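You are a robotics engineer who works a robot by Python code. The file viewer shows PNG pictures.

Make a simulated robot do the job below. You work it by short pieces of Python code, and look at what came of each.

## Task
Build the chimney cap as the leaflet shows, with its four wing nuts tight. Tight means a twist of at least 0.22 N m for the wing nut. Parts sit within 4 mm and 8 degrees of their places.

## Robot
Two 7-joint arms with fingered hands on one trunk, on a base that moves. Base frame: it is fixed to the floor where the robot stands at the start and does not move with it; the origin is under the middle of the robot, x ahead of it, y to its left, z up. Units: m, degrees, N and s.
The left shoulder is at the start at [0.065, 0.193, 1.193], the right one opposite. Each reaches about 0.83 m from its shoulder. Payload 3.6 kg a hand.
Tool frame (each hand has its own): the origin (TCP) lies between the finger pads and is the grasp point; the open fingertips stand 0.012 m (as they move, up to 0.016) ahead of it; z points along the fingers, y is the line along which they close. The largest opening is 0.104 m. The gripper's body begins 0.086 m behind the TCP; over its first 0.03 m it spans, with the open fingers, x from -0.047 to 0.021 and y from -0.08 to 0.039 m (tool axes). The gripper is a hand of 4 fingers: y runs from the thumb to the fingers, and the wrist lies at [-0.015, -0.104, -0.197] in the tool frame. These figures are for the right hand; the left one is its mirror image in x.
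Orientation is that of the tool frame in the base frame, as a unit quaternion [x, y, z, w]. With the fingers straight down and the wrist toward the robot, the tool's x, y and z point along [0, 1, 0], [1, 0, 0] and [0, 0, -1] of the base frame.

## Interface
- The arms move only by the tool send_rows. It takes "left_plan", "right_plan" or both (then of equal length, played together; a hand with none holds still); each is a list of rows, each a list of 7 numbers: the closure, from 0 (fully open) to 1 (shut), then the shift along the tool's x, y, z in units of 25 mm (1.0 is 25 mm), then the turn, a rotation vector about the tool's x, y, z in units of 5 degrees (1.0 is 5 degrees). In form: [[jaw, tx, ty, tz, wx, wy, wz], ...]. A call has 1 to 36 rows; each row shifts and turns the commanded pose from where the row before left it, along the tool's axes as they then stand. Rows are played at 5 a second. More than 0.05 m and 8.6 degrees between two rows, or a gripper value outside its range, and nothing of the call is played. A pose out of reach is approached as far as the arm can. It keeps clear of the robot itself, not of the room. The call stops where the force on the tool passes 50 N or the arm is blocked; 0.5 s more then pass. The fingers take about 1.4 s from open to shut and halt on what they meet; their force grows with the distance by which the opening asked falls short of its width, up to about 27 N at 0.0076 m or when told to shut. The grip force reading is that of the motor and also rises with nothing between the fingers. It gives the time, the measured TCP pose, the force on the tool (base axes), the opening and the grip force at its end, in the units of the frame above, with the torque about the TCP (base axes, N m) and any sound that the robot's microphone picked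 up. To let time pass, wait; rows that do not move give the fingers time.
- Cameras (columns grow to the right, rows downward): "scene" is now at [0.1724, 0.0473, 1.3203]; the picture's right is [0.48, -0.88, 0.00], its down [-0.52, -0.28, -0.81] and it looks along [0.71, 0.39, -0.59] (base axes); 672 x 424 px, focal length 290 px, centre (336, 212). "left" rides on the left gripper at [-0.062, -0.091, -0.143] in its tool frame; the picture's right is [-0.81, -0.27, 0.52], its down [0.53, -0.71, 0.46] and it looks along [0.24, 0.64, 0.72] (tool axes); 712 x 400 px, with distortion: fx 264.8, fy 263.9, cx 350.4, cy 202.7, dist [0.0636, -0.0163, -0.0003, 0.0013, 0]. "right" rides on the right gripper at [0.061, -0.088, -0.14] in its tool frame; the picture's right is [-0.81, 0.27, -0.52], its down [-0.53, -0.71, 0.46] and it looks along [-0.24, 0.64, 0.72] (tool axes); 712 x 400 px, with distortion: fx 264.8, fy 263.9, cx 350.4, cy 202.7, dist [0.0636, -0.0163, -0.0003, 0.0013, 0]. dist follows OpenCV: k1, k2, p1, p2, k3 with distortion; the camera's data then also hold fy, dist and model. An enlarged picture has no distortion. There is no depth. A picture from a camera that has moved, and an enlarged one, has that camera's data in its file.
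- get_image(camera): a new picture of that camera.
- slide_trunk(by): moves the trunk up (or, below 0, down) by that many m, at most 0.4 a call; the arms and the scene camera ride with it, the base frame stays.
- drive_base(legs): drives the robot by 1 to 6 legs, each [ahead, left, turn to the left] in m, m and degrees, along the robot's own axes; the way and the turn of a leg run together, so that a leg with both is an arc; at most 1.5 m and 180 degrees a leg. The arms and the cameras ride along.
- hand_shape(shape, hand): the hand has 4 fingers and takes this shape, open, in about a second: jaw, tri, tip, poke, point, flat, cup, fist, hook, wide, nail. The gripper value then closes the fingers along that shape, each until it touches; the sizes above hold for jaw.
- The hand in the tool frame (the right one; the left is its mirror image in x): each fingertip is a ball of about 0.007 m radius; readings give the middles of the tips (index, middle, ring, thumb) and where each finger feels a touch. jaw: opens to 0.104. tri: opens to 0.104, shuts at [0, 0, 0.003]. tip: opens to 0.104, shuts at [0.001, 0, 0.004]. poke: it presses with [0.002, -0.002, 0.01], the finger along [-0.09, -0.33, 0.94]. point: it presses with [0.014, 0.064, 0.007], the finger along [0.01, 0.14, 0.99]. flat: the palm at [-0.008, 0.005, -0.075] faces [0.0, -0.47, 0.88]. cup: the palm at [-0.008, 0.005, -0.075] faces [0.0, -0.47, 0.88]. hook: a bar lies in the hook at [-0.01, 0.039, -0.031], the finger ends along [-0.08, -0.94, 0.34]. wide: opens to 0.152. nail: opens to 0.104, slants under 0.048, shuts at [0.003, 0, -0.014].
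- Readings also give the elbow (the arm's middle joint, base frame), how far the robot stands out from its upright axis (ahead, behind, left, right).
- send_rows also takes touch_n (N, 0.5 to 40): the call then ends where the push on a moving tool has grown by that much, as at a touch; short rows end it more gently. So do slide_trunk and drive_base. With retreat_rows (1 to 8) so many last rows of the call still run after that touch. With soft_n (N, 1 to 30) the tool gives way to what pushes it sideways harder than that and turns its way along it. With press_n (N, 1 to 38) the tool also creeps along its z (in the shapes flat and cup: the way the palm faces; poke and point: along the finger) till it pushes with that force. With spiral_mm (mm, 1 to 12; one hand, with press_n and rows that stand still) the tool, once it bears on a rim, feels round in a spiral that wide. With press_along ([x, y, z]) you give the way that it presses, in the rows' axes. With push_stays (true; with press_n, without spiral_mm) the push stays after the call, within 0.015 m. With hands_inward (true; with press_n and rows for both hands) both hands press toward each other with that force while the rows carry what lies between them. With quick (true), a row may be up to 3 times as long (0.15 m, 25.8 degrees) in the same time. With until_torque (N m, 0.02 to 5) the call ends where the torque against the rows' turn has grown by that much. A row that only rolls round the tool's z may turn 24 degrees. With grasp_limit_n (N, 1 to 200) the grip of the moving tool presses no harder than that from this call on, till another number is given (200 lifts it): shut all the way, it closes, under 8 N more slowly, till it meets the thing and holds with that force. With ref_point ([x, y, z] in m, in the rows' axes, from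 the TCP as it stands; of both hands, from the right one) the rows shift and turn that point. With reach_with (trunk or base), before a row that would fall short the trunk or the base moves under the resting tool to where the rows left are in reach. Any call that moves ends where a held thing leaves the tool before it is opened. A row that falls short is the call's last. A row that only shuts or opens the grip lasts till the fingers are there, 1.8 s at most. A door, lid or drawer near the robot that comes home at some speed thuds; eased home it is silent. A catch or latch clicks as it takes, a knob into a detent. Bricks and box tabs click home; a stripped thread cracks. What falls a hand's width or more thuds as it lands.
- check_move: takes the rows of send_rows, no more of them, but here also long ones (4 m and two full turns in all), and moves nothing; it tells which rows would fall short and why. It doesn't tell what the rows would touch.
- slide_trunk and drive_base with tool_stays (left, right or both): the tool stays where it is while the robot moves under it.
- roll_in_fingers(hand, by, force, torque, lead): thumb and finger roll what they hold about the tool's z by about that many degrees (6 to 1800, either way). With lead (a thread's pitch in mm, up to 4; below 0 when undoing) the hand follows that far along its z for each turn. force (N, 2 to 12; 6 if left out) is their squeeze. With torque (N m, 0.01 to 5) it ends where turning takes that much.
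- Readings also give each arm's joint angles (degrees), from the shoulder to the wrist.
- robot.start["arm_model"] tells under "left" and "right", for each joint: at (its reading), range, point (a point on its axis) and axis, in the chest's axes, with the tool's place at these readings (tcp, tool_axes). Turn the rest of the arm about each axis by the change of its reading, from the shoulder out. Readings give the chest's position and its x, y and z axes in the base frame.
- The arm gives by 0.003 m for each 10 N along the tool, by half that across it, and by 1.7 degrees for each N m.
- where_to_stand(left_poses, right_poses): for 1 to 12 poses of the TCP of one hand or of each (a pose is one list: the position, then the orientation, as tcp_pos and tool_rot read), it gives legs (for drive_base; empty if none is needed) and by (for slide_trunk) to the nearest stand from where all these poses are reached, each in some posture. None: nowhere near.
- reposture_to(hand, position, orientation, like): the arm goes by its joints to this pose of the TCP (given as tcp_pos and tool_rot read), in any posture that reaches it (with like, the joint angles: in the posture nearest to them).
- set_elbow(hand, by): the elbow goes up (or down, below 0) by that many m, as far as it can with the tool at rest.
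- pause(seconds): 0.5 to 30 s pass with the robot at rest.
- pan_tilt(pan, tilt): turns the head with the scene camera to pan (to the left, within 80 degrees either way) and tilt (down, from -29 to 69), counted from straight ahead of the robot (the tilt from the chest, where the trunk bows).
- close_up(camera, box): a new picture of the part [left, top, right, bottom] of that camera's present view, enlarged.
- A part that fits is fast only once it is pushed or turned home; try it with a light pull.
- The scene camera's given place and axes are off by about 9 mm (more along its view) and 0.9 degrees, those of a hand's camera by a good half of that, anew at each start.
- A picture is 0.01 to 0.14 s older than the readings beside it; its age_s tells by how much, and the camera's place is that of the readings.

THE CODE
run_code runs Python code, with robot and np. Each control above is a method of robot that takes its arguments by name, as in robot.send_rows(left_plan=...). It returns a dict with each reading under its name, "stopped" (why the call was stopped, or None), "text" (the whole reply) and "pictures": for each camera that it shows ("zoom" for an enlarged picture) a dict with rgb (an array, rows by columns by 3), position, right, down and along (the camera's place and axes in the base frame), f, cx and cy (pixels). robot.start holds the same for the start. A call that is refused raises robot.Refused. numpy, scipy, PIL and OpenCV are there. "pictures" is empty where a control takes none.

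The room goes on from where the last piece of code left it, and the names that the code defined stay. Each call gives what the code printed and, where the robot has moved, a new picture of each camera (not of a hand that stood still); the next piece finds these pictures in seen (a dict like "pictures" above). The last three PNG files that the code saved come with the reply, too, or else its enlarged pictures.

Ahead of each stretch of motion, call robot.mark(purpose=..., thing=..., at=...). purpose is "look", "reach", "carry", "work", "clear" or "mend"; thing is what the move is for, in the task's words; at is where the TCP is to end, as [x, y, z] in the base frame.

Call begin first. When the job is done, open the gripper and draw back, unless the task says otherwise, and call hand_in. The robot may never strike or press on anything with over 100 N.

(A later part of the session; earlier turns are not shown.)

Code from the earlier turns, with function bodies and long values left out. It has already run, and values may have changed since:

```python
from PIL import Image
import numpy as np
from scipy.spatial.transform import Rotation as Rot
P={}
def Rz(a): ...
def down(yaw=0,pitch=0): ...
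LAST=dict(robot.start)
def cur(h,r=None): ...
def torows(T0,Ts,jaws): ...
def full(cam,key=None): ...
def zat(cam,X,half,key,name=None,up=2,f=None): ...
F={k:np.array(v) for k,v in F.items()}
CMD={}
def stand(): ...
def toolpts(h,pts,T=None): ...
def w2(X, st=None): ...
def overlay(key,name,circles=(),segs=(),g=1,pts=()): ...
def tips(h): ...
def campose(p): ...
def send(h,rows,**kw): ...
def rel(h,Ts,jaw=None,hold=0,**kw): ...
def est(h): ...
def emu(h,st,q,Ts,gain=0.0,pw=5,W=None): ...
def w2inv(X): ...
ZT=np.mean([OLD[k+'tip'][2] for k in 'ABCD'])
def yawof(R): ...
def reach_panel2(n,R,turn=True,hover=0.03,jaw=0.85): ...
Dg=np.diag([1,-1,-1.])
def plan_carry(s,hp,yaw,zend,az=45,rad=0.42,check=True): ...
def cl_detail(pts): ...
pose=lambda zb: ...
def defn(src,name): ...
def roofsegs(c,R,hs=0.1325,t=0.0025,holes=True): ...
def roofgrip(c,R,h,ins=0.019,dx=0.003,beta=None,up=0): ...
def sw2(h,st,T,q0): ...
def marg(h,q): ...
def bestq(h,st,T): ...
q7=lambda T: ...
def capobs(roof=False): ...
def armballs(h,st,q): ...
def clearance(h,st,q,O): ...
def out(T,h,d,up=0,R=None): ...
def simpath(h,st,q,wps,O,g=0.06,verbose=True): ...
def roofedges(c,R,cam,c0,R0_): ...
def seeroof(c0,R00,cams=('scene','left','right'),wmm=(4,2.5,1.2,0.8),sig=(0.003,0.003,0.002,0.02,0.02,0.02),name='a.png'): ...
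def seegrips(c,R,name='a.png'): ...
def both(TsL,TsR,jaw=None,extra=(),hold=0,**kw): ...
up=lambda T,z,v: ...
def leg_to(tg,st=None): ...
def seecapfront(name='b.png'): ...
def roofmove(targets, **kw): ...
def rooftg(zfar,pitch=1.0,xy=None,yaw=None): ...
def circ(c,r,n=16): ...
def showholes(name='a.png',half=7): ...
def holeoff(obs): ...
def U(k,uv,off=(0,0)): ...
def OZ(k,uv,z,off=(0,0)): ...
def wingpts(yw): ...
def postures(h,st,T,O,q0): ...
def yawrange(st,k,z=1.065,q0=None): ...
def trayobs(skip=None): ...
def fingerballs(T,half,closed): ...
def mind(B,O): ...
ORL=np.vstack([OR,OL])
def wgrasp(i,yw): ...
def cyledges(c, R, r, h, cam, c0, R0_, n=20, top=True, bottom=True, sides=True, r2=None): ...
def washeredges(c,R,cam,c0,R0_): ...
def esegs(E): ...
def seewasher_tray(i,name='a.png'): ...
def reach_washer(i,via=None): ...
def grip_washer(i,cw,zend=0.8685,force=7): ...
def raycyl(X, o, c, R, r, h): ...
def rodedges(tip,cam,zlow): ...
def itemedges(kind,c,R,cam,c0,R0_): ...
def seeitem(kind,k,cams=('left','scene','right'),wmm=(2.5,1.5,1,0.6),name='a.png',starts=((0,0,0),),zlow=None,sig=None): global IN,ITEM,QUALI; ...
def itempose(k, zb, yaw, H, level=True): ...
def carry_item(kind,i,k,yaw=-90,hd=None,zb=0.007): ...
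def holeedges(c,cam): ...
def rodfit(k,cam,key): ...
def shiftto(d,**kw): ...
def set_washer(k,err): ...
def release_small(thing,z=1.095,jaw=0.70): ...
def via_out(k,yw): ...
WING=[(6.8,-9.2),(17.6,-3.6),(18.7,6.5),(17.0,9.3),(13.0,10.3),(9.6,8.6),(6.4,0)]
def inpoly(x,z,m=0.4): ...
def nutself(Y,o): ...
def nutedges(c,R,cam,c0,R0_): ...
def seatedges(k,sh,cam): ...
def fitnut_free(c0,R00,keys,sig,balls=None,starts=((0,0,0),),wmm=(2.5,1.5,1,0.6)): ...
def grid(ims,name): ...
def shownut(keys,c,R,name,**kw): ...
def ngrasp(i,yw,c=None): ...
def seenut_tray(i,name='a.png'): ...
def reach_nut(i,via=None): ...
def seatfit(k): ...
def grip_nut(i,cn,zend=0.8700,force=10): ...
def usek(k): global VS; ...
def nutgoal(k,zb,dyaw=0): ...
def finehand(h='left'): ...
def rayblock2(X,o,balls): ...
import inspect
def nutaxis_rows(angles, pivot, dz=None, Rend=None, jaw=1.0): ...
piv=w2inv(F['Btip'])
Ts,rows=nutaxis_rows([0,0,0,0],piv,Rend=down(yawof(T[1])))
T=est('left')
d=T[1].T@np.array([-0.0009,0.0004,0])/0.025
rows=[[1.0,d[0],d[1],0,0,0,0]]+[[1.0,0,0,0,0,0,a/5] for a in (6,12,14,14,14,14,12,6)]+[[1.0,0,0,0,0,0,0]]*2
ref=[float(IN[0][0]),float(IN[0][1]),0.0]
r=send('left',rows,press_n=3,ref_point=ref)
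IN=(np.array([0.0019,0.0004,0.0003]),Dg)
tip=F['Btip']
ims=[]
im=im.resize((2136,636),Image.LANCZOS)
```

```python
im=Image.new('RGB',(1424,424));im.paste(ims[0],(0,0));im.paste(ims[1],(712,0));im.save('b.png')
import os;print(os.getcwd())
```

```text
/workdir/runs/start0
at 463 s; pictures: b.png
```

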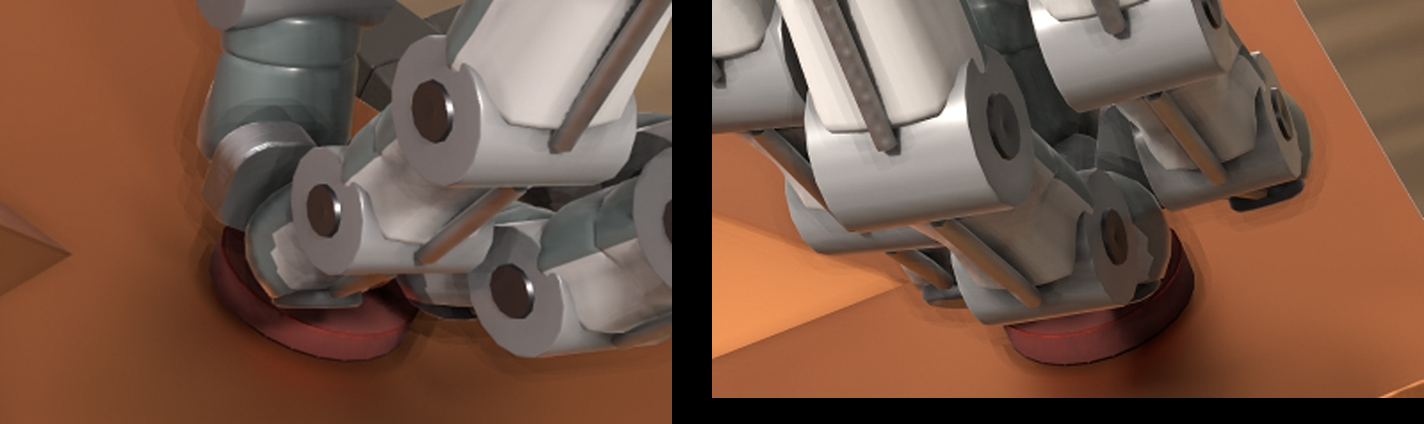

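```python
T=est('left');robot.mark(purpose='work',thing='wing nut',at=T[0].tolist())
CMD['left']=T
r=send('left',[[0.55,0,0,0,0,0,0]])
print(est('left')[0]-T[0],LAST['left_fingertips'])
def look2(k,cams=('scene','right'),half=0.03,name='b.png',dz=-0.002):
    ims=[]
    for cm in cams:
        f=full(cm);o,Rc=campose(f);mid=F[k+'tip']+[0,0,dz];zat(cm,mid,max(14,half*f['f']/((mid-o)@Rc[:,2])),'v'+cm,f=f);ims.append(Image.fromarray(P['v'+cm]['rgb']))
    im=Image.new('RGB',(1424,424*((len(ims)+1)//2)))
    for i,a_ in enumerate(ims): im.paste(a_,((i%2)*712,(i//2)*424))
    im.save(name)
look2('B',half=0.04)
```

```text
left: p [0.6225 0.177  1.0564] w 0.0459 grip 0.1 F [0.2, 1.2, 0.0] tq [0.02, 0.0, -0.01] q [112.0, 8.8, -66.7, 55.6, 112.4, -109.2, -88.7] | err mm [-0.2  1.1  0.8] deg [-0.09 -0.06  0.02]
t 465.4 stopped: None ['left_mean force: [0.46, -0.12, 0.44]', 'right_mean force: [0.14, 0.25, -0.24]', "left joints allow a turn about the tool's z of: [30.0, -280.0]"]
[0. 0. 0.] [[-0.0063, 0.0295, 0.0048], [0.0105, 0.0313, 0.0034], [0.0274, 0.0312, 0.0005], [-0.0001, -0.0317, 0.0028]]
at 465 s; pictures: scene, left, b.png
```

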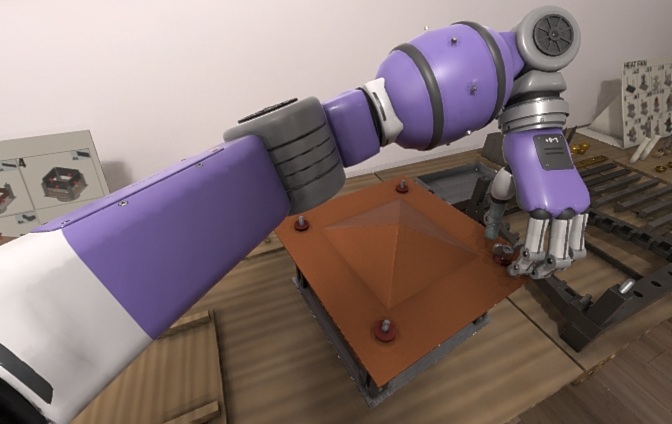

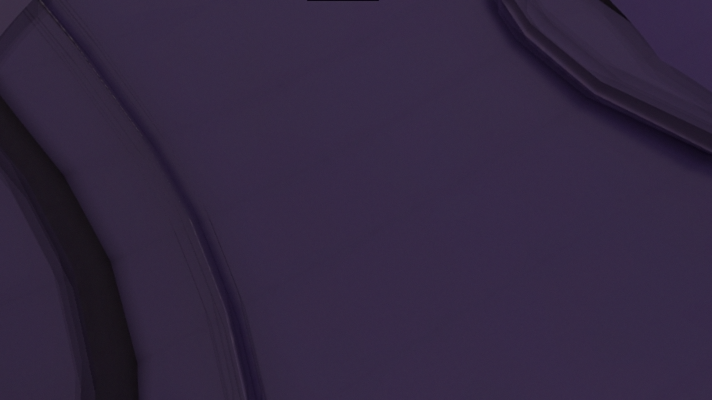

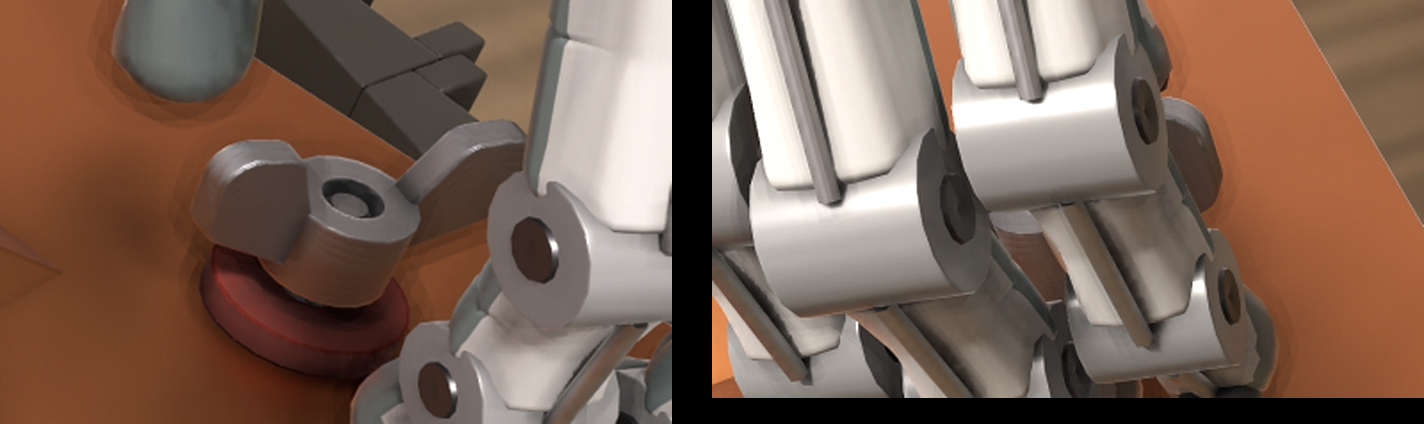

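```python
src='''
def seeon(k,gaps,yaws,cams=('scene',),name='a.png',hand=True):
    # nut standing on rod k: gap over the washer (m) and wing yaw (deg, landmark frame)
    tip=F[k+'tip'];keys=[];mid=np.r_[tip[:2],ZR+0.014]
    for cm in cams:
        f=full(cm);o,Rc=campose(f);zat(cm,mid,max(14,0.036*f['f']/((mid-o)@Rc[:,2])),'v'+cm,f=f);keys.append('v'+cm)
    cp=[campose(P[q])[0] for q in keys];balls=finehand();z0=ZR+WH+0.0002+NH;best=None;cur_=[None,None]
    def shift(x,cam):
        i=int(np.argmin([np.linalg.norm(cam-q) for q in cp]));v=cam-mid;n=np.array([-v[1],v[0],0]);n/=np.linalg.norm(n);up=np.cross(v,n);up/=np.linalg.norm(up);vs={**VS0,**VSK[k]}[cams[i]];return n*(x[6+2*i]+vs[0])+up*(x[7+2*i]+vs[1])
    def pf(x): return np.r_[tip[:2]+x[:2],z0+x[2]],Rot.from_rotvec([x[3],x[4],0]).as_matrix()@Rz(np.degrees(x[5]))
    def model(x,cam,xs):
        sh=shift(x,cam);c,R=pf(x)
        return nutedges(c+sh,R,cam,*pf(xs))+seatedges(k,sh,cam)+cyledges(tip+sh,np.eye(3),0.002,0,cam,tip,np.eye(3),n=10,bottom=False,sides=False)
    def mask(X,p,o):
        if hand and rayblock2(X,o,balls): return True
        c,R=cur_;Y=R.T@(X-c)
        if Y[2]<-NH+0.0005 and raycyl(X,o,c,R,NR+0.0008,NH+0.0005): return True
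        return nutself(Y,R.T@(o-c))
    sg=np.r_[0.00015,0.00015,0.003,0.01,0.01,0.5,np.concatenate([[0.002,0.002] if cm=='left' else [0.0012,0.0012] for cm in cams])]
    for g in gaps:
        for y in yaws:
            xi=np.zeros(len(sg));xi[2]=g;xi[5]=np.radians(y);cur_[:]=pf(xi)
            x=edgefit(model,xi,keys,sg,(2,1.2),mask,False,xprior=xi,step=0.0015);cur_[:]=pf(x)
            x=edgefit(model,x,keys,sg,(0.8,0.5),mask,False,xprior=xi,step=0.0015)
            if best is None or QUAL>best[0]: best=(QUAL,x)
    q,x=best;print('rod',k,'q',round(q),'gap mm',round(x[2]*1000,2),'wing yaw',round(np.degrees(x[5]),1),'xy',(x[:2]*1000).round(1),'tilt',np.degrees(x[3:5]).round(1),'shifts',(x[6:]*1000).round(1))
    ims=[overlay({**P[q],'up':1},None,(),esegs(model(x,o,x)),0.8,()) for q,o in zip(keys,cp)];im=Image.new('RGB',(1424,424*((len(ims)+2)//2)))
    for i,a_ in enumerate(ims+[Image.fromarray(P[keys[0]]['rgb'])]): im.paste(a_,((i%2)*712,(i//2)*424))
    im.save(name);return x[2],np.degrees(x[5])
'''
defn(src,'seeon')
gap,wy=seeon('B',[0.003],[60,73,86])
print(yawof(est('left')[1]),est('left')[0],w2(est('left')[0]))
```

```text
rod B q 113 gap mm 3.43 wing yaw 72.7 xy [ 0. -0.] tilt [-1.8 -0.9] shifts [0.  0.1]
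162.9916891043735 [0.6227 0.1759 1.0556] [0.6227 0.1759 1.0556]
at 465 s; pictures: a.png
```

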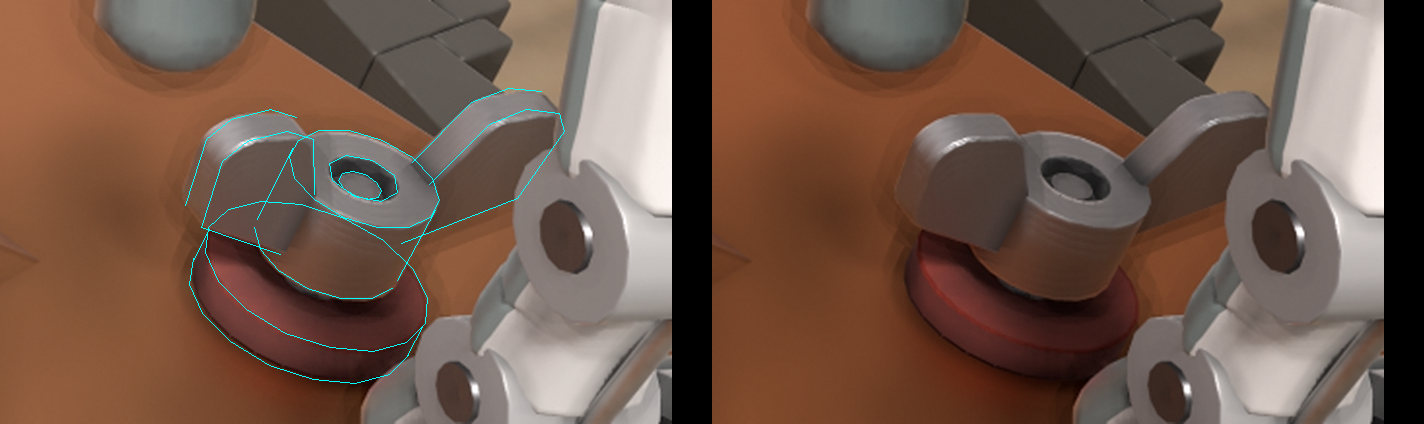

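```python
print(WING)
tp=tips('left');print(tp)
f=full('scene');o,Rc=campose(f);zat('scene',F['Btip'],45,'vscene',f=f)
f=full('right');zat('right',F['Btip'],80,'vright',f=f)
ft=np.array(LAST['left_fingertips']);tpe=w2(toolpts('left',ft,est('left')));print(tpe)
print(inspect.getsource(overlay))
ims=[overlay({**P[q],'up':1},None,(),(),0.8,[(t,0.007) for t in tpe]+[(F['Btip'],0.002)]) for q in ('vscene','vright')]
im=Image.new('RGB',(1424,424));im.paste(ims[0],(0,0));im.paste(ims[1],(712,0));im.save('b.png')
```

```text
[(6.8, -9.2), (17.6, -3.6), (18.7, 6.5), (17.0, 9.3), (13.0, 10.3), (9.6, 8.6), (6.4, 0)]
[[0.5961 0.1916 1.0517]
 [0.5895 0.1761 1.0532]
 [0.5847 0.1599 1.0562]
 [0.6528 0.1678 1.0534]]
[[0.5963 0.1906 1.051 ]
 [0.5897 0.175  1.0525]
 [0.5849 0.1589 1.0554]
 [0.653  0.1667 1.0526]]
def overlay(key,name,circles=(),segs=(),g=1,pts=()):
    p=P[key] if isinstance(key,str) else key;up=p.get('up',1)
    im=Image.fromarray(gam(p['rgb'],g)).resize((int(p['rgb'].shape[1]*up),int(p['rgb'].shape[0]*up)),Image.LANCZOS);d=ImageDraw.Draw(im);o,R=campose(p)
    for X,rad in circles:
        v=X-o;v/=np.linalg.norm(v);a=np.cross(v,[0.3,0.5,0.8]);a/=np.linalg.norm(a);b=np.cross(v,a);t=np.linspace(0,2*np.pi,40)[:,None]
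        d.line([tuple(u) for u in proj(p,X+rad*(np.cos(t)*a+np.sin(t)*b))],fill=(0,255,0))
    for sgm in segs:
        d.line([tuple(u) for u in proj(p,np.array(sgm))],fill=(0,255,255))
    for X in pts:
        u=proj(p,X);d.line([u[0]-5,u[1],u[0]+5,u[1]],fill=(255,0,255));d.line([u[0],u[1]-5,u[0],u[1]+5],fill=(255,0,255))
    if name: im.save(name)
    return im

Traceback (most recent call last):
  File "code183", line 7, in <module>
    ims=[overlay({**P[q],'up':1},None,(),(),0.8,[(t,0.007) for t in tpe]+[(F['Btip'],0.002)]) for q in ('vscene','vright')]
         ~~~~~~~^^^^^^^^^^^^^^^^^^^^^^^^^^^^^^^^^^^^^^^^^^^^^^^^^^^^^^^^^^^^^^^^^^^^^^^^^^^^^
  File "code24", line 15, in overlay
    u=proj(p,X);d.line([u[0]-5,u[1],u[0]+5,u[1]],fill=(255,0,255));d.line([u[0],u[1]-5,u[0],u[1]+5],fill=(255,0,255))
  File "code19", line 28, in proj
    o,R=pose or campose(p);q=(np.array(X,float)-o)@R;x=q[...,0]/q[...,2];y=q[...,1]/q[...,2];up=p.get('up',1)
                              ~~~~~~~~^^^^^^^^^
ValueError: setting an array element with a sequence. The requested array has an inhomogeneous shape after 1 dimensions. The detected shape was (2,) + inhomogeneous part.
at 465 s; pictures: 2625_zoom.png, 2627_zoom.png
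```

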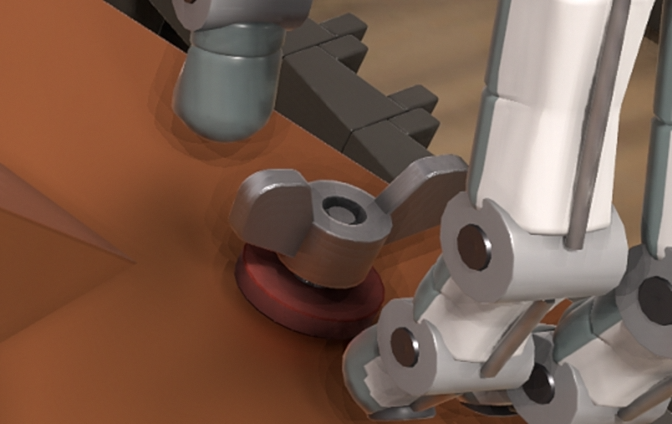

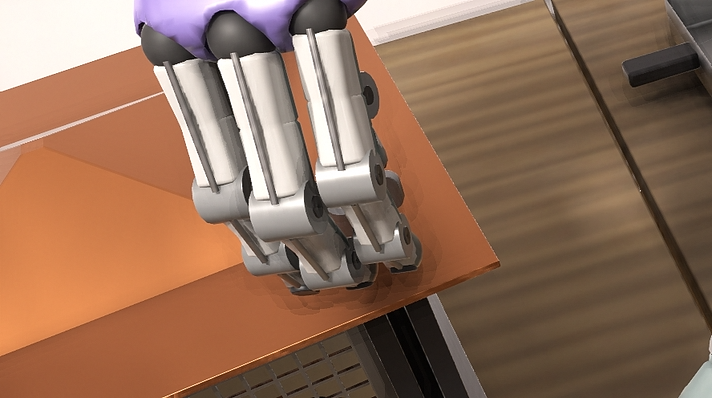

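```python
ims=[overlay({**P[q],'up':1},None,[(t,0.007) for t in tpe]+[(F['Btip'],0.002)],(),0.8) for q in ('vscene','vright')]
im=Image.new('RGB',(1424,424));im.paste(ims[0],(0,0));im.paste(ims[1],(712,0));im.save('b.png')
src='''
def stirposes(k,a_start,a_end,rho=0.0165,z0=1.0568,z1=None,step=30,lead=2,Rend=None,off=(0,0),th=None):
    # tool poses that take the thumb tip clockwise round rod k, spiralling in from where it is
    T=est('left');th=np.array(LAST['left_fingertips'][3]) if th is None else th;c=w2inv(F[k+'tip'])[:2]+off;p0=T[0]+T[1]@th
    r0=np.linalg.norm(p0[:2]-c);n=int(np.ceil((a_start-a_end)/step));Ts=[];z1=z0 if z1 is None else z1
    rv=np.zeros(3) if Rend is None else Rot.from_matrix(Rend@T[1].T).as_rotvec()
    for i in range(1,n+1):
        a=np.radians(a_start+(a_end-a_start)*i/n);s=min(1,i/lead);r=r0+(rho-r0)*s;z=p0[2]+(z0+(z1-z0)*i/n-p0[2])*s
        R=Rot.from_rotvec(rv*i/n).as_matrix()@T[1];Ts.append((np.r_[c+r*np.array([np.cos(a),np.sin(a)]),z]-R@th,R))
    return Ts
'''
defn(src,'stirposes')
def thumbang(k):
    T=est('left');p=T[0]+T[1]@np.array(LAST['left_fingertips'][3])-w2inv(F[k+'tip']);return np.degrees(np.arctan2(p[1],p[0])),np.hypot(p[0],p[1]),p[2]+ZT
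print(thumbang('B'))
a0=thumbang('B')[0];Ts=stirposes('B',a0,-75-360)
rows=torows(est('left'),Ts,0.55);print(len(rows),robot.check_move(left_plan=rows)['text'][:300])
```

```text
(np.float64(-12.578897238567897), np.float64(0.03127884193682339), np.float64(1.0526318330719817))
15 every row is in reach
left fingertips at the last pose, as now bent (base frame): [[0.569, 0.181, 1.055], [0.563, 0.165, 1.055], [0.559, 0.149, 1.059], [0.627, 0.157, 1.056]]
at 465 s; pictures: scene, b.png
```

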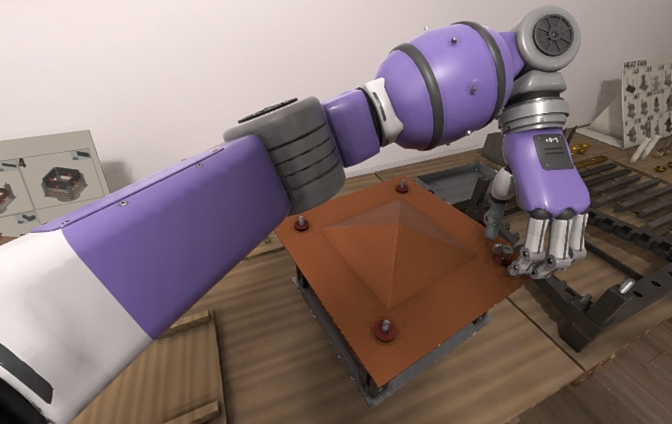

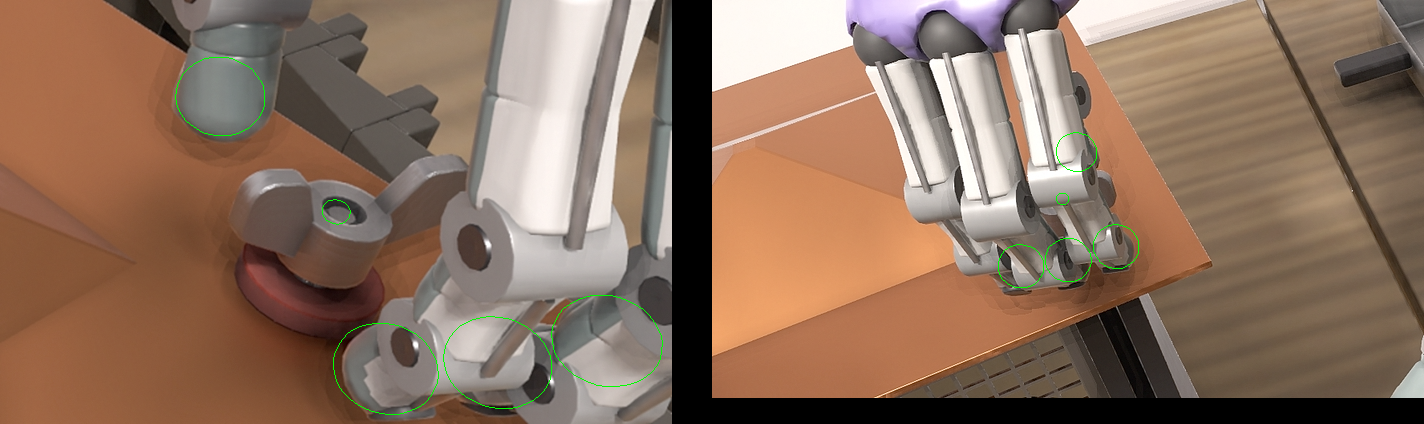

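```python
print(est('right')[0])
robot.mark(purpose='work',thing='wing nut',at=Ts[-1][0].tolist())
r=rel('left',Ts,jaw=0.55,touch_n=4)
print(thumbang('B'))
a=thumbang('B')[0]
gap,wy=seeon('B',[0.0024,0.001],[a-32,a-50,a-70])
```

```text
[0.3861 0.1043 1.1261]
left: p [0.5956 0.1649 1.0605] w 0.0477 grip 0.0 F [2.0, 0.5, -0.2] tq [0.03, -0.01, 0.04] q [115.2, 6.7, -73.5, 55.3, 117.8, -104.5, -87.6] | err mm [-0.9 -1.9  0.7] deg [ 0.04 -0.57  0.17]
t 471.2 stopped: None ['left_touch: [-, -, -, [0.0032, -0.0266, 0.0036]]', "left joints allow a turn about the tool's z of: [30.0, -270.0]"]
(np.float64(-73.07995039454529), np.float64(0.02043190795634765), np.float64(1.056161783632217))
rod B q 117 gap mm 2.47 wing yaw -101.3 xy [-0.1 -0. ] tilt [-2.1 -2.2] shifts [0.  0.1]
at 471 s; pictures: scene, left, a.png
```

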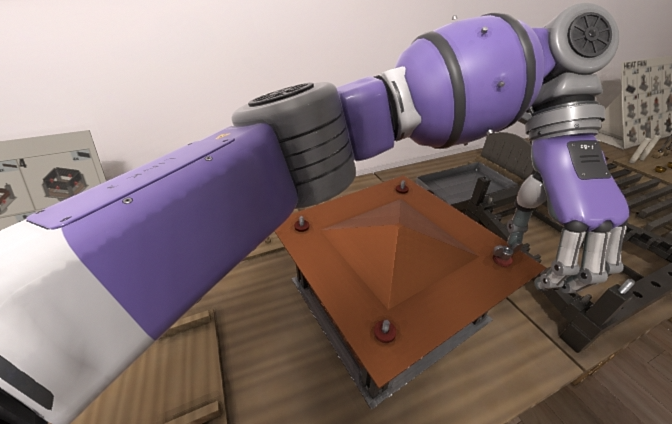

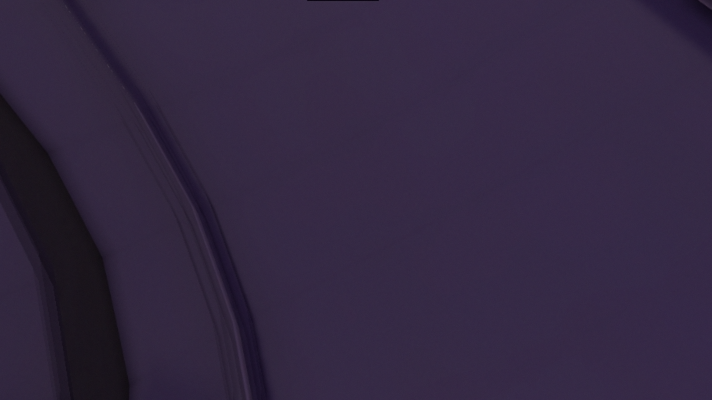

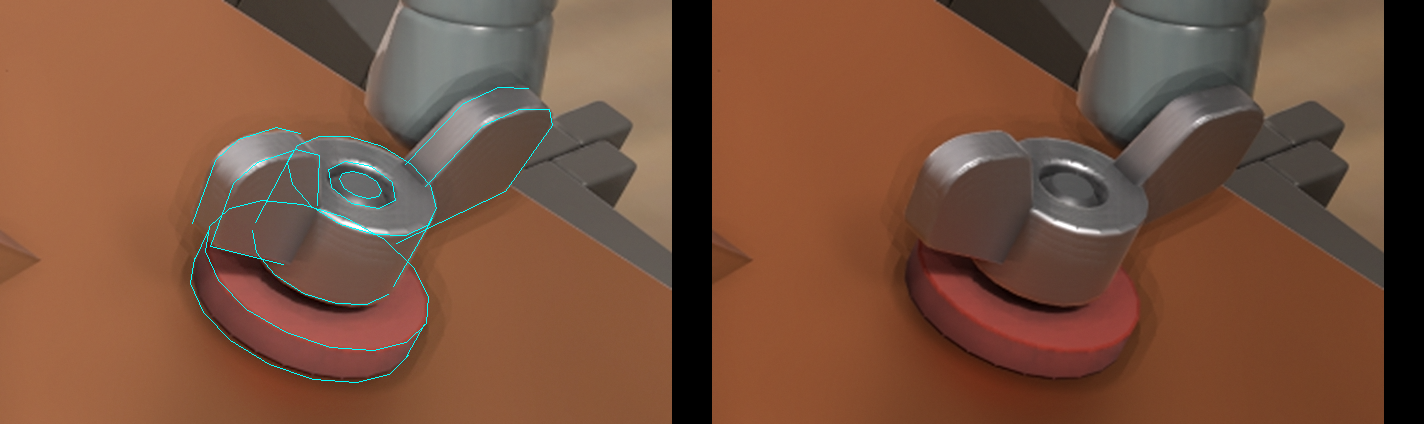

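```python
a0=thumbang('B')[0]
Ts=stirposes('B',a0,a0-1000,rho=0.0160,z0=1.056,z1=1.0553,Rend=down(-115),th=np.array([0,-0.0317,0.0028]))
rows=torows(est('left'),Ts,0.55);t=robot.check_move(left_plan=rows)['text'];print(len(rows),t[:100])
if 'short' not in t:
    robot.mark(purpose='work',thing='wing nut',at=Ts[-1][0].tolist())
    r=rel('left',Ts,jaw=0.55,touch_n=5.5)
    print(thumbang('B'),yawof(est('left')[1]))
    a=thumbang('B')[0]
    gap,wy=seeon('B',[0.0,0.001],[a-32,a-50,a-15],cams=('scene','right'))
```

```text
34 every row is in reach
left fingertips at the last pose, as now bent (base frame): [[0.605, 0.123, 1.
left: p [0.6238 0.1484 1.0596] w 0.0482 grip 0.1 F [-0.6, 2.5, -0.6] tq [0.02, 0.02, 0.05] q [119.8, 29.8, -82.8, 95.0, 91.9, -61.9, 3.4] | err mm [-1.2  1.6  1.5] deg [ 0.14  0.09 -0.29]
t 482.9 stopped: None ['left_touch: [-, -, -, [0.0034, -0.0276, 0.0025]]', "left joints allow a turn about the tool's z of: [90.0, -170.0]"]
(np.float64(19.585107121765784), np.float64(0.017932950599749753), np.float64(1.0565547955131664)) -115.28342284953699
rod B q 188 gap mm -0.43 wing yaw -15.1 xy [0.1 0. ] tilt [-0.7  0. ] shifts [ 0.1  0.2  0.1 -0.2]
at 483 s; pictures: scene, left, a.png
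```

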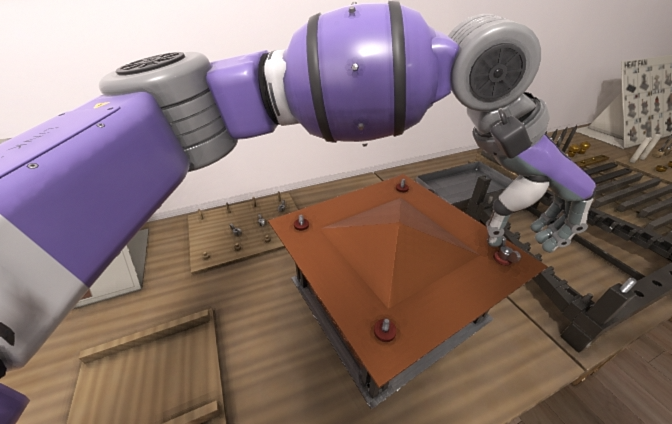

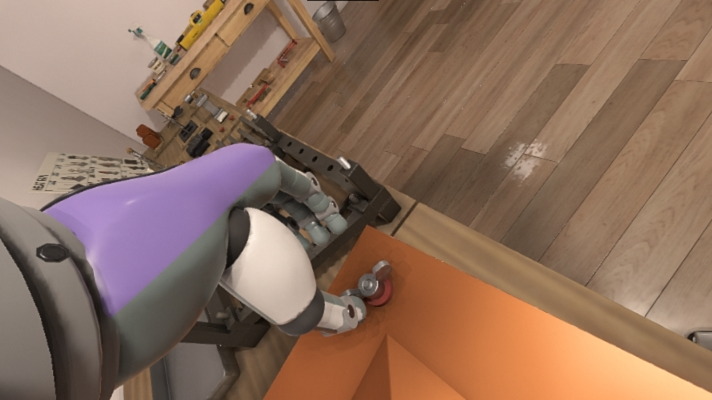

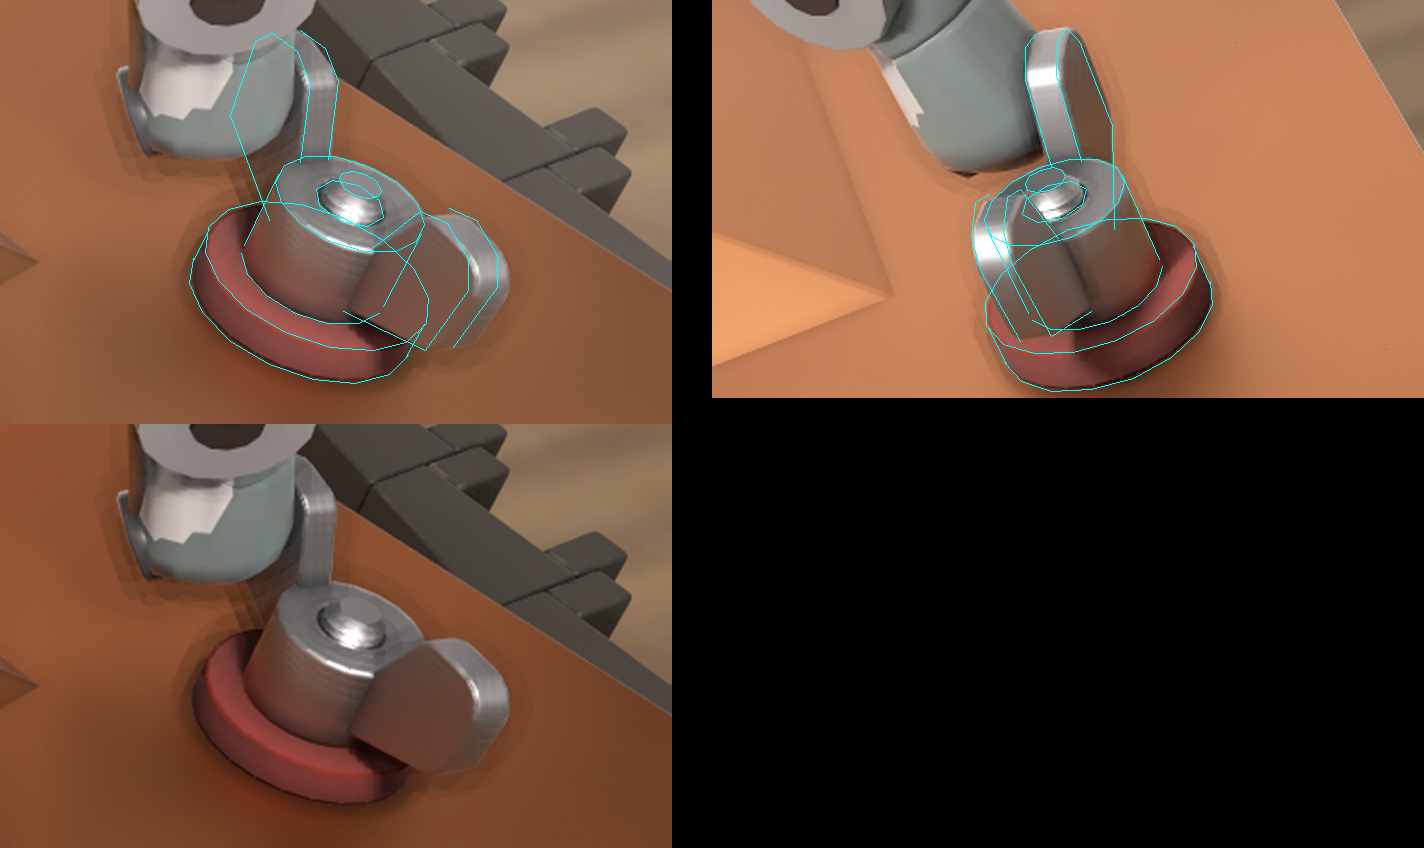

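```python
a0=thumbang('B')[0]
Ts=stirposes('B',a0,a0-330,rho=0.0160,z0=1.0555,z1=1.055,th=np.array([0,-0.0317,0.0028]))
robot.mark(purpose='work',thing='wing nut',at=Ts[-1][0].tolist())
r=rel('left',Ts,jaw=0.55,touch_n=4.5)
print(thumbang('B'),yawof(est('left')[1]))
a=thumbang('B')[0]
gap,wy=seeon('B',[-0.0005],[a-32,a-50,a-15],cams=('scene','right'))
```

```text
left: p [0.6211 0.1289 1.0573] w 0.0438 grip 0.0 F [4.4, 0.5, -0.5] tq [0.02, 0.01, -0.11] q [120.1, 26.3, -83.7, 90.2, 92.4, -61.3, 1.8] | err mm [  1.7 -28.2  -0.5] deg [-0.02 -0.19 -0.01]
t 484.9 stopped: stopped in row 4 (left hand): the force on the tool changed by as much as was asked; the commanded pose now lies on the row's line, as far along as the tool got ['left_touch: [-, -, -, [-0.0049, -0.0269, 0.0006]]', "left joints allow a turn about the tool's z of: [80.0, -160.0]", "stopped in row 4 (left hand): the force on the tool changed by as much as was asked; the commanded pose now lies on the row's line, as far along as the tool got"]
(np.float64(-61.35793913272814), np.float64(0.025212609812840237), np.float64(1.0548753397591843)) -115.35612544160645
rod B q 231 gap mm -0.44 wing yaw -76.7 xy [-0.  0.] tilt [-0.3 -1.4] shifts [0.  0.2 1.3 1.7]
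at 485 s; pictures: scene, left, a.png
```

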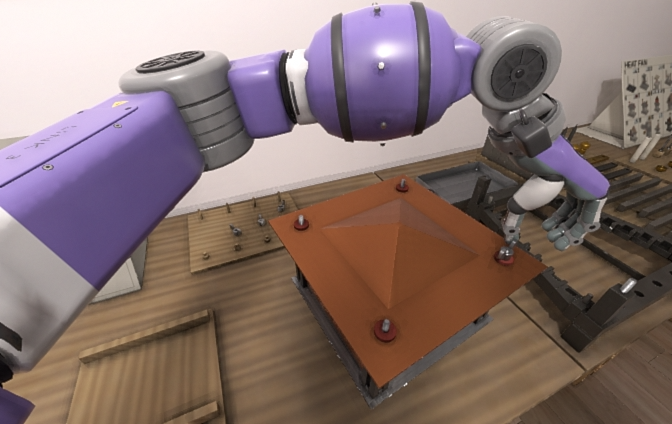

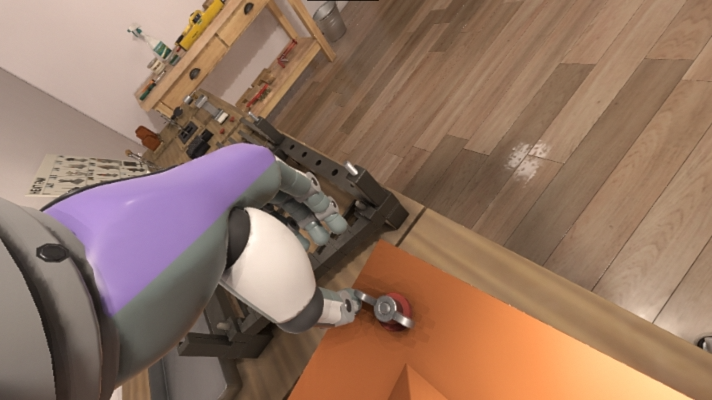

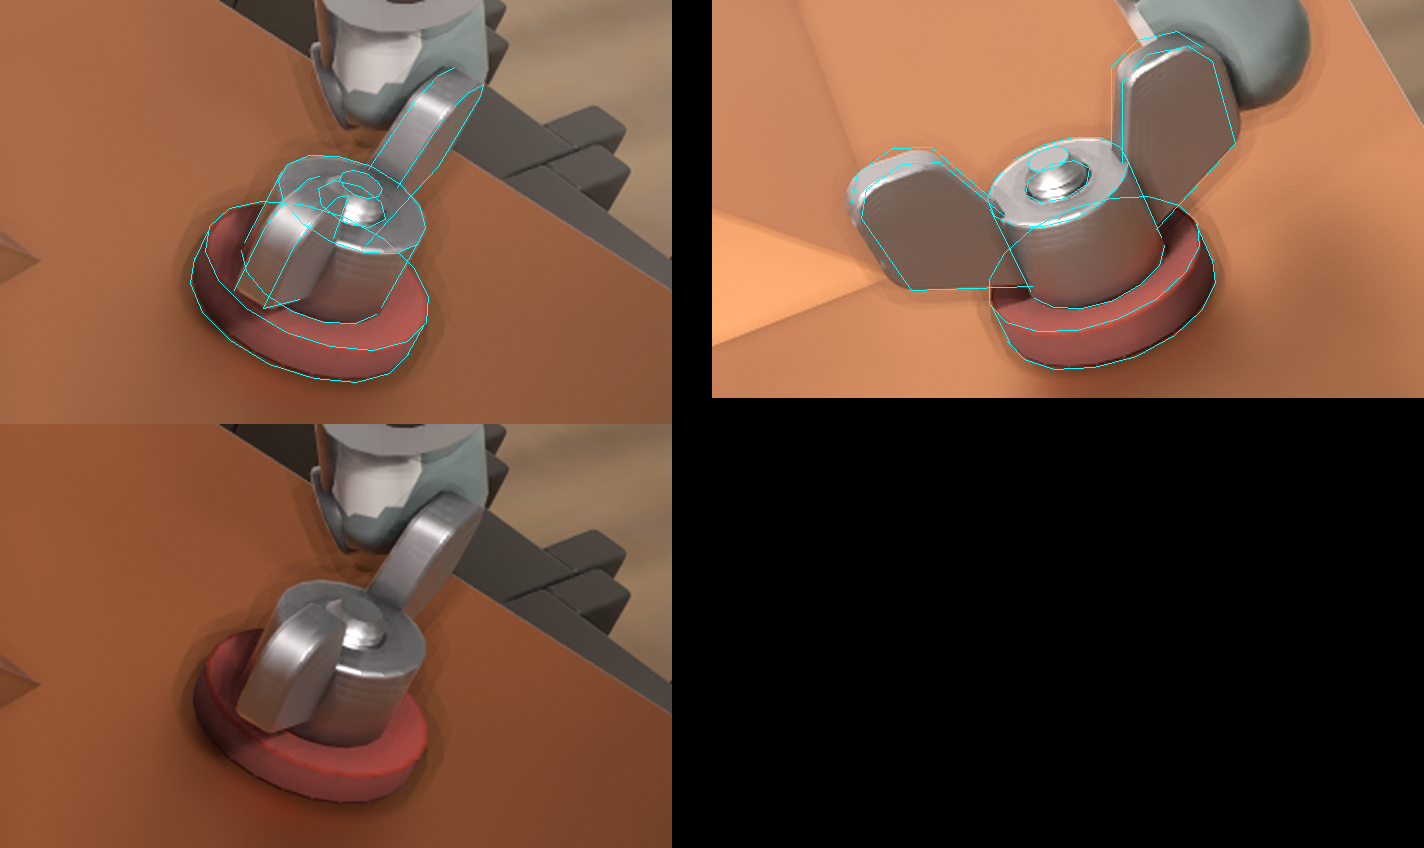

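```python
src='''
def topinch(k,yaw,z=1.0545,nx=-0.001,off=(0,0),n=None):
    # from stirring to the pinch pose round the nut on rod k, the thumb swinging wide of the wings
    T=est('left');th=np.array([0,-0.0317,0.0028]);c=w2inv(F[k+'tip'])[:2]+off;p0=T[0]+T[1]@th;y0=yawof(T[1]);y0=y0-360 if y0>60 else y0
    R1=down(yaw);P1=np.r_[c,z]-R1@[nx,0,0];p1=P1+R1@th
    a0=np.degrees(np.arctan2(*(p0[:2]-c)[::-1]));r0=np.linalg.norm(p0[:2]-c);a1=np.degrees(np.arctan2(*(p1[:2]-c)[::-1]));r1=np.linalg.norm(p1[:2]-c)
    rel0=(a0-y0-180+180)%360-180;rel1=(a1-yaw-180+180)%360-180
    n=n or max(5,int(np.ceil(abs(yaw-y0)/8.2)));Ts=[]
    for i in range(1,n+1):
        s=i/n;u=min(1,s/0.85);u=u*u*(3-2*u);y=y0+(yaw-y0)*s;R=down(y);a=np.radians(y+180+rel0+(rel1-rel0)*u);r=r0+(r1-r0)*min(1,s/0.35)
        Ts.append((np.r_[c+r*np.array([np.cos(a),np.sin(a)]),p0[2]+(p1[2]-p0[2])*s**2]-R@th,R))
    return Ts
'''
defn(src,'topinch')
def tipgaps(k,Ts,wy,ft=None):
    ft=np.array([[-0.0063,0.0295,0.0048],[0.0105,0.0313,0.0034],[0.0274,0.0312,0.0005],[0,-0.0317,0.0028]]) if ft is None else ft
    c=w2inv(F[k+'tip'])[:2];d=np.array([np.cos(np.radians(wy)),np.sin(np.radians(wy))]);out=[]
    for p,R in Ts:
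        q=(p+ft@R.T)[:,:2]-c;s=np.clip(q@d,-0.0175,0.0175);out.append(np.minimum(np.linalg.norm(q-s[:,None]*d,axis=1)-0.0016,np.linalg.norm(q,axis=1)-0.0071)-0.007)
    return (np.array(out)*1000).round(0)
Ts=topinch('B',-28)
print(np.array([t[0]-F['Btip'] for t in Ts]).round(4));print(tipgaps('B',Ts,wy).T)
rows=torows(est('left'),Ts,0.55);print(robot.check_move(left_plan=rows)['text'][:200])
print(cur('left')[0]-est('left')[0],LAST['left_fingertips'])
q=np.radians(LAST['left_joint angles']);o=emu('left',stand(),q,Ts,0.06);print([round(marg('left',x[0])) for x in o],[round(clearance('left',stand(),x[0],ORL)[0],3) for x in o])
```

```text
[[ 0.0087 -0.0451  0.0024]
 [ 0.0193 -0.0409  0.0024]
 [ 0.0284 -0.0313  0.0023]
 [ 0.0321 -0.0178  0.0021]
 [ 0.0275 -0.0058  0.0019]
 [ 0.0191  0.0016  0.0017]
 [ 0.0102  0.0038  0.0014]
 [ 0.0038  0.0026  0.0011]
 [ 0.0009  0.0009  0.0008]
 [ 0.0006  0.0008  0.0004]
 [ 0.0005  0.0009 -0.    ]]
[[47. 44. 38. 31. 23. 15.  9.  6.  7.  9. 11.]
 [53. 51. 49. 43. 36. 29. 22. 19. 18. 19. 19.]
 [61. 61. 60. 57. 50. 44. 36. 31. 28. 28. 28.]
 [ 6. 12. 15. 18. 16.  9.  6.  7. 10. 13. 15.]]
every row is in reach
left fingertips at the last pose, as now bent (base frame): [[0.643, 0.154, 1.051], [0.652, 0.168, 1.051], [0.66, 0.183, 1.055], [0.597, 0.187, 1.053]]
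[-0.0009 -0.0001  0.0004] [[-0.0063, 0.0295, 0.0048], [0.0105, 0.0313, 0.0034], [0.0274, 0.0312, 0.0005], [0.0018, -0.0257, 0.0021]]
[49, 48, 45, 40, 36, 33, 32, 28, 23, 18, 14] [np.float64(0.055), np.float64(0.056), np.float64(0.051), np.float64(0.044), np.float64(0.039), np.float64(0.034), np.float64(0.028), np.float64(0.025), np.float64(0.023), np.float64(0.023), np.float64(0.023)]
at 485 s; pictures: scene
```

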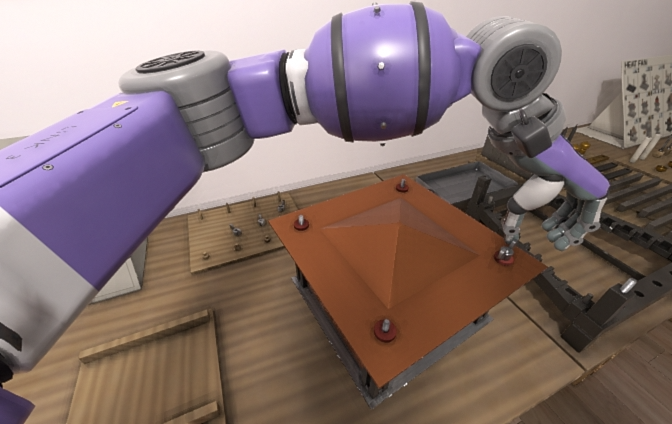

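```python
robot.mark(purpose='work',thing='wing nut',at=Ts[-1][0].tolist())
r=rel('left',Ts,jaw=0.55)
print(est('left')[0]-F['Btip'],yawof(est('left')[1]),LAST['left_fingertips'])
gap,wy=seeon('B',[-0.0005],[wy],cams=('left','scene','right'))
```

```text
left: p [0.6194 0.1726 1.0554] w 0.0466 grip 0.0 F [-0.6, -0.7, -0.7] tq [0.0, -0.01, 0.03] q [129.9, 14.8, -93.1, 103.7, 68.4, -101.4, 110.4] | err mm [-3.6 -1.8  0.9] deg [-0.12  0.2   0.36]
t 487.8 stopped: None ["left joints allow a turn about the tool's z of: [200.0, -110.0]"]
[-0.0029 -0.0003  0.0017] -27.6198791474294 [[-0.0063, 0.0295, 0.0048], [0.0105, 0.0313, 0.0034], [0.0274, 0.0312, 0.0005], [0.0003, -0.0321, 0.003]]
rod B q 320 gap mm -0.39 wing yaw -76.1 xy [-0.1  0. ] tilt [-0.4 -1.4] shifts [-0.2  0.2 -0.4  0.1  1.   1.6]
at 488 s; pictures: scene, left, a.png
```

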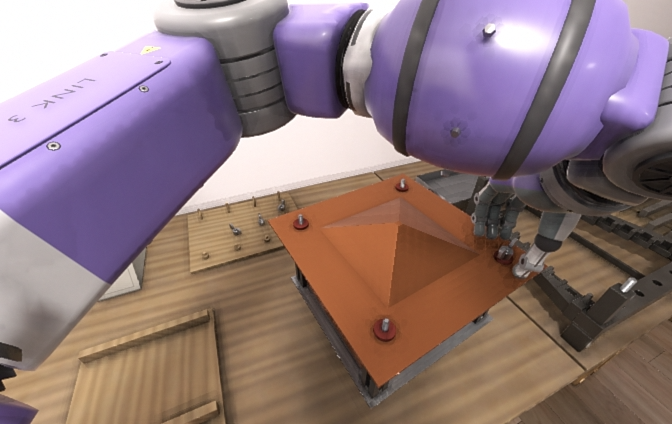

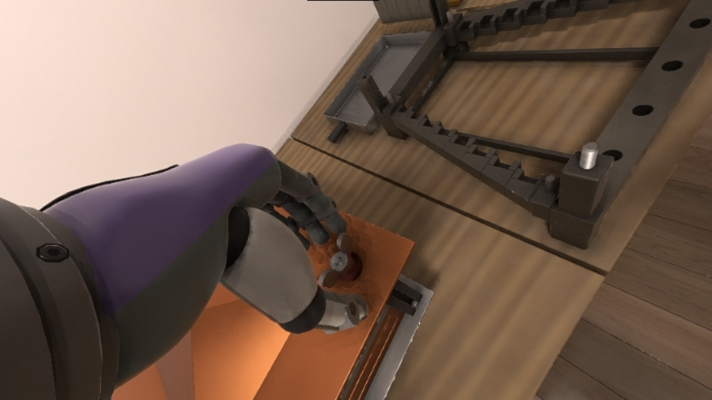

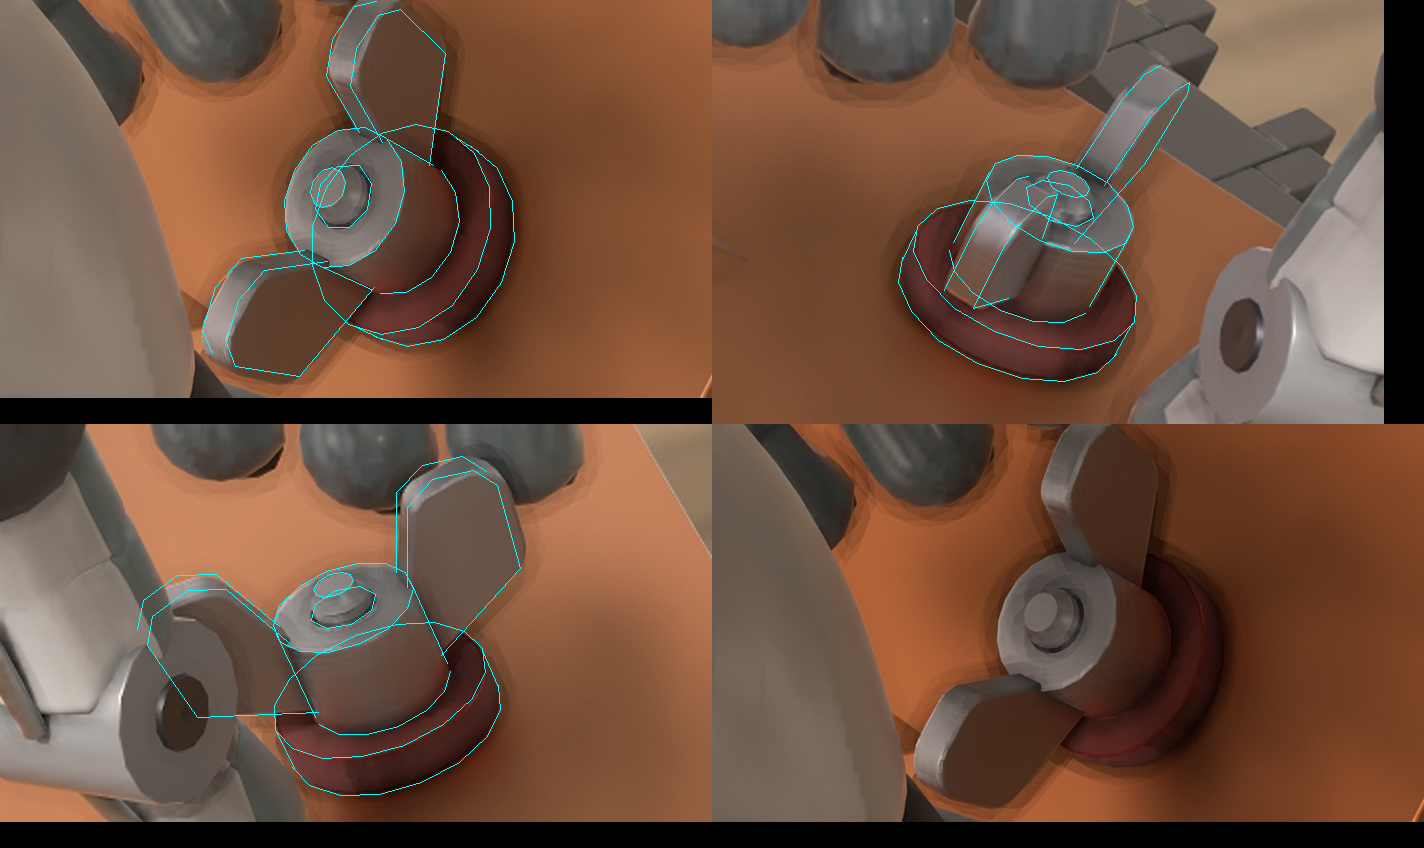

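```python
T=est('left');G=np.r_[w2inv(F['Btip'])[:2],1.0545]-T[1]@[-0.002,0,0]
robot.mark(purpose='work',thing='wing nut',at=G.tolist())
r=rel('left',[(T[0]+(G-T[0])*0.6,T[1]),(G,T[1]),(G,T[1]),(G,T[1])],jaw=[0.6,0.66,1.0,1.0],grasp_limit_n=200)
print(est('left')[0]-F['Btip'],yawof(est('left')[1]),LAST['left_fingertips'])
gap,wy=seeon('B',[-0.0005],[wy,wy-15],cams=('left','scene','right'))
```

```text
left: p [0.6228 0.1757 1.0538] w 0.0058 grip 27.1 F [-0.3, 2.0, 1.1] tq [-0.06, -0.05, -0.04] q [129.6, 15.7, -93.2, 104.4, 68.1, -101.2, 110.1] | err mm [-0.6  0.4 -0.7] deg [ 0.18 -0.12 -0.28]
t 490.7 stopped: None ['left_mean force: [-0.37, 3.7, 0.31]', 'left_touch: [[-0.0033, 0.0077, 0.0041], [0.006, -0.0029, 0.0033], -, [-0.0005, -0.0074, 0.0011]]', 'right_mean force: [0.17, -0.06, 0.11]', "left joints allow a turn about the tool's z of: [200.0, -110.0]"]
[ 0.0004  0.002  -0.0009] -27.84013737824509 [[-0.0032, 0.0116, 0.0036], [0.0105, -0.0011, 0.0005], [0.0263, 0.0023, 0.0016], [0.0003, -0.011, 0.001]]
rod B q 153 gap mm -0.94 wing yaw -78.2 xy [0.3 0.1] tilt [-0.2 -1.3] shifts [ 0.8 -0.3 -0.2  0.2  1.9  1.2]
at 491 s; pictures: scene, left, a.png
```

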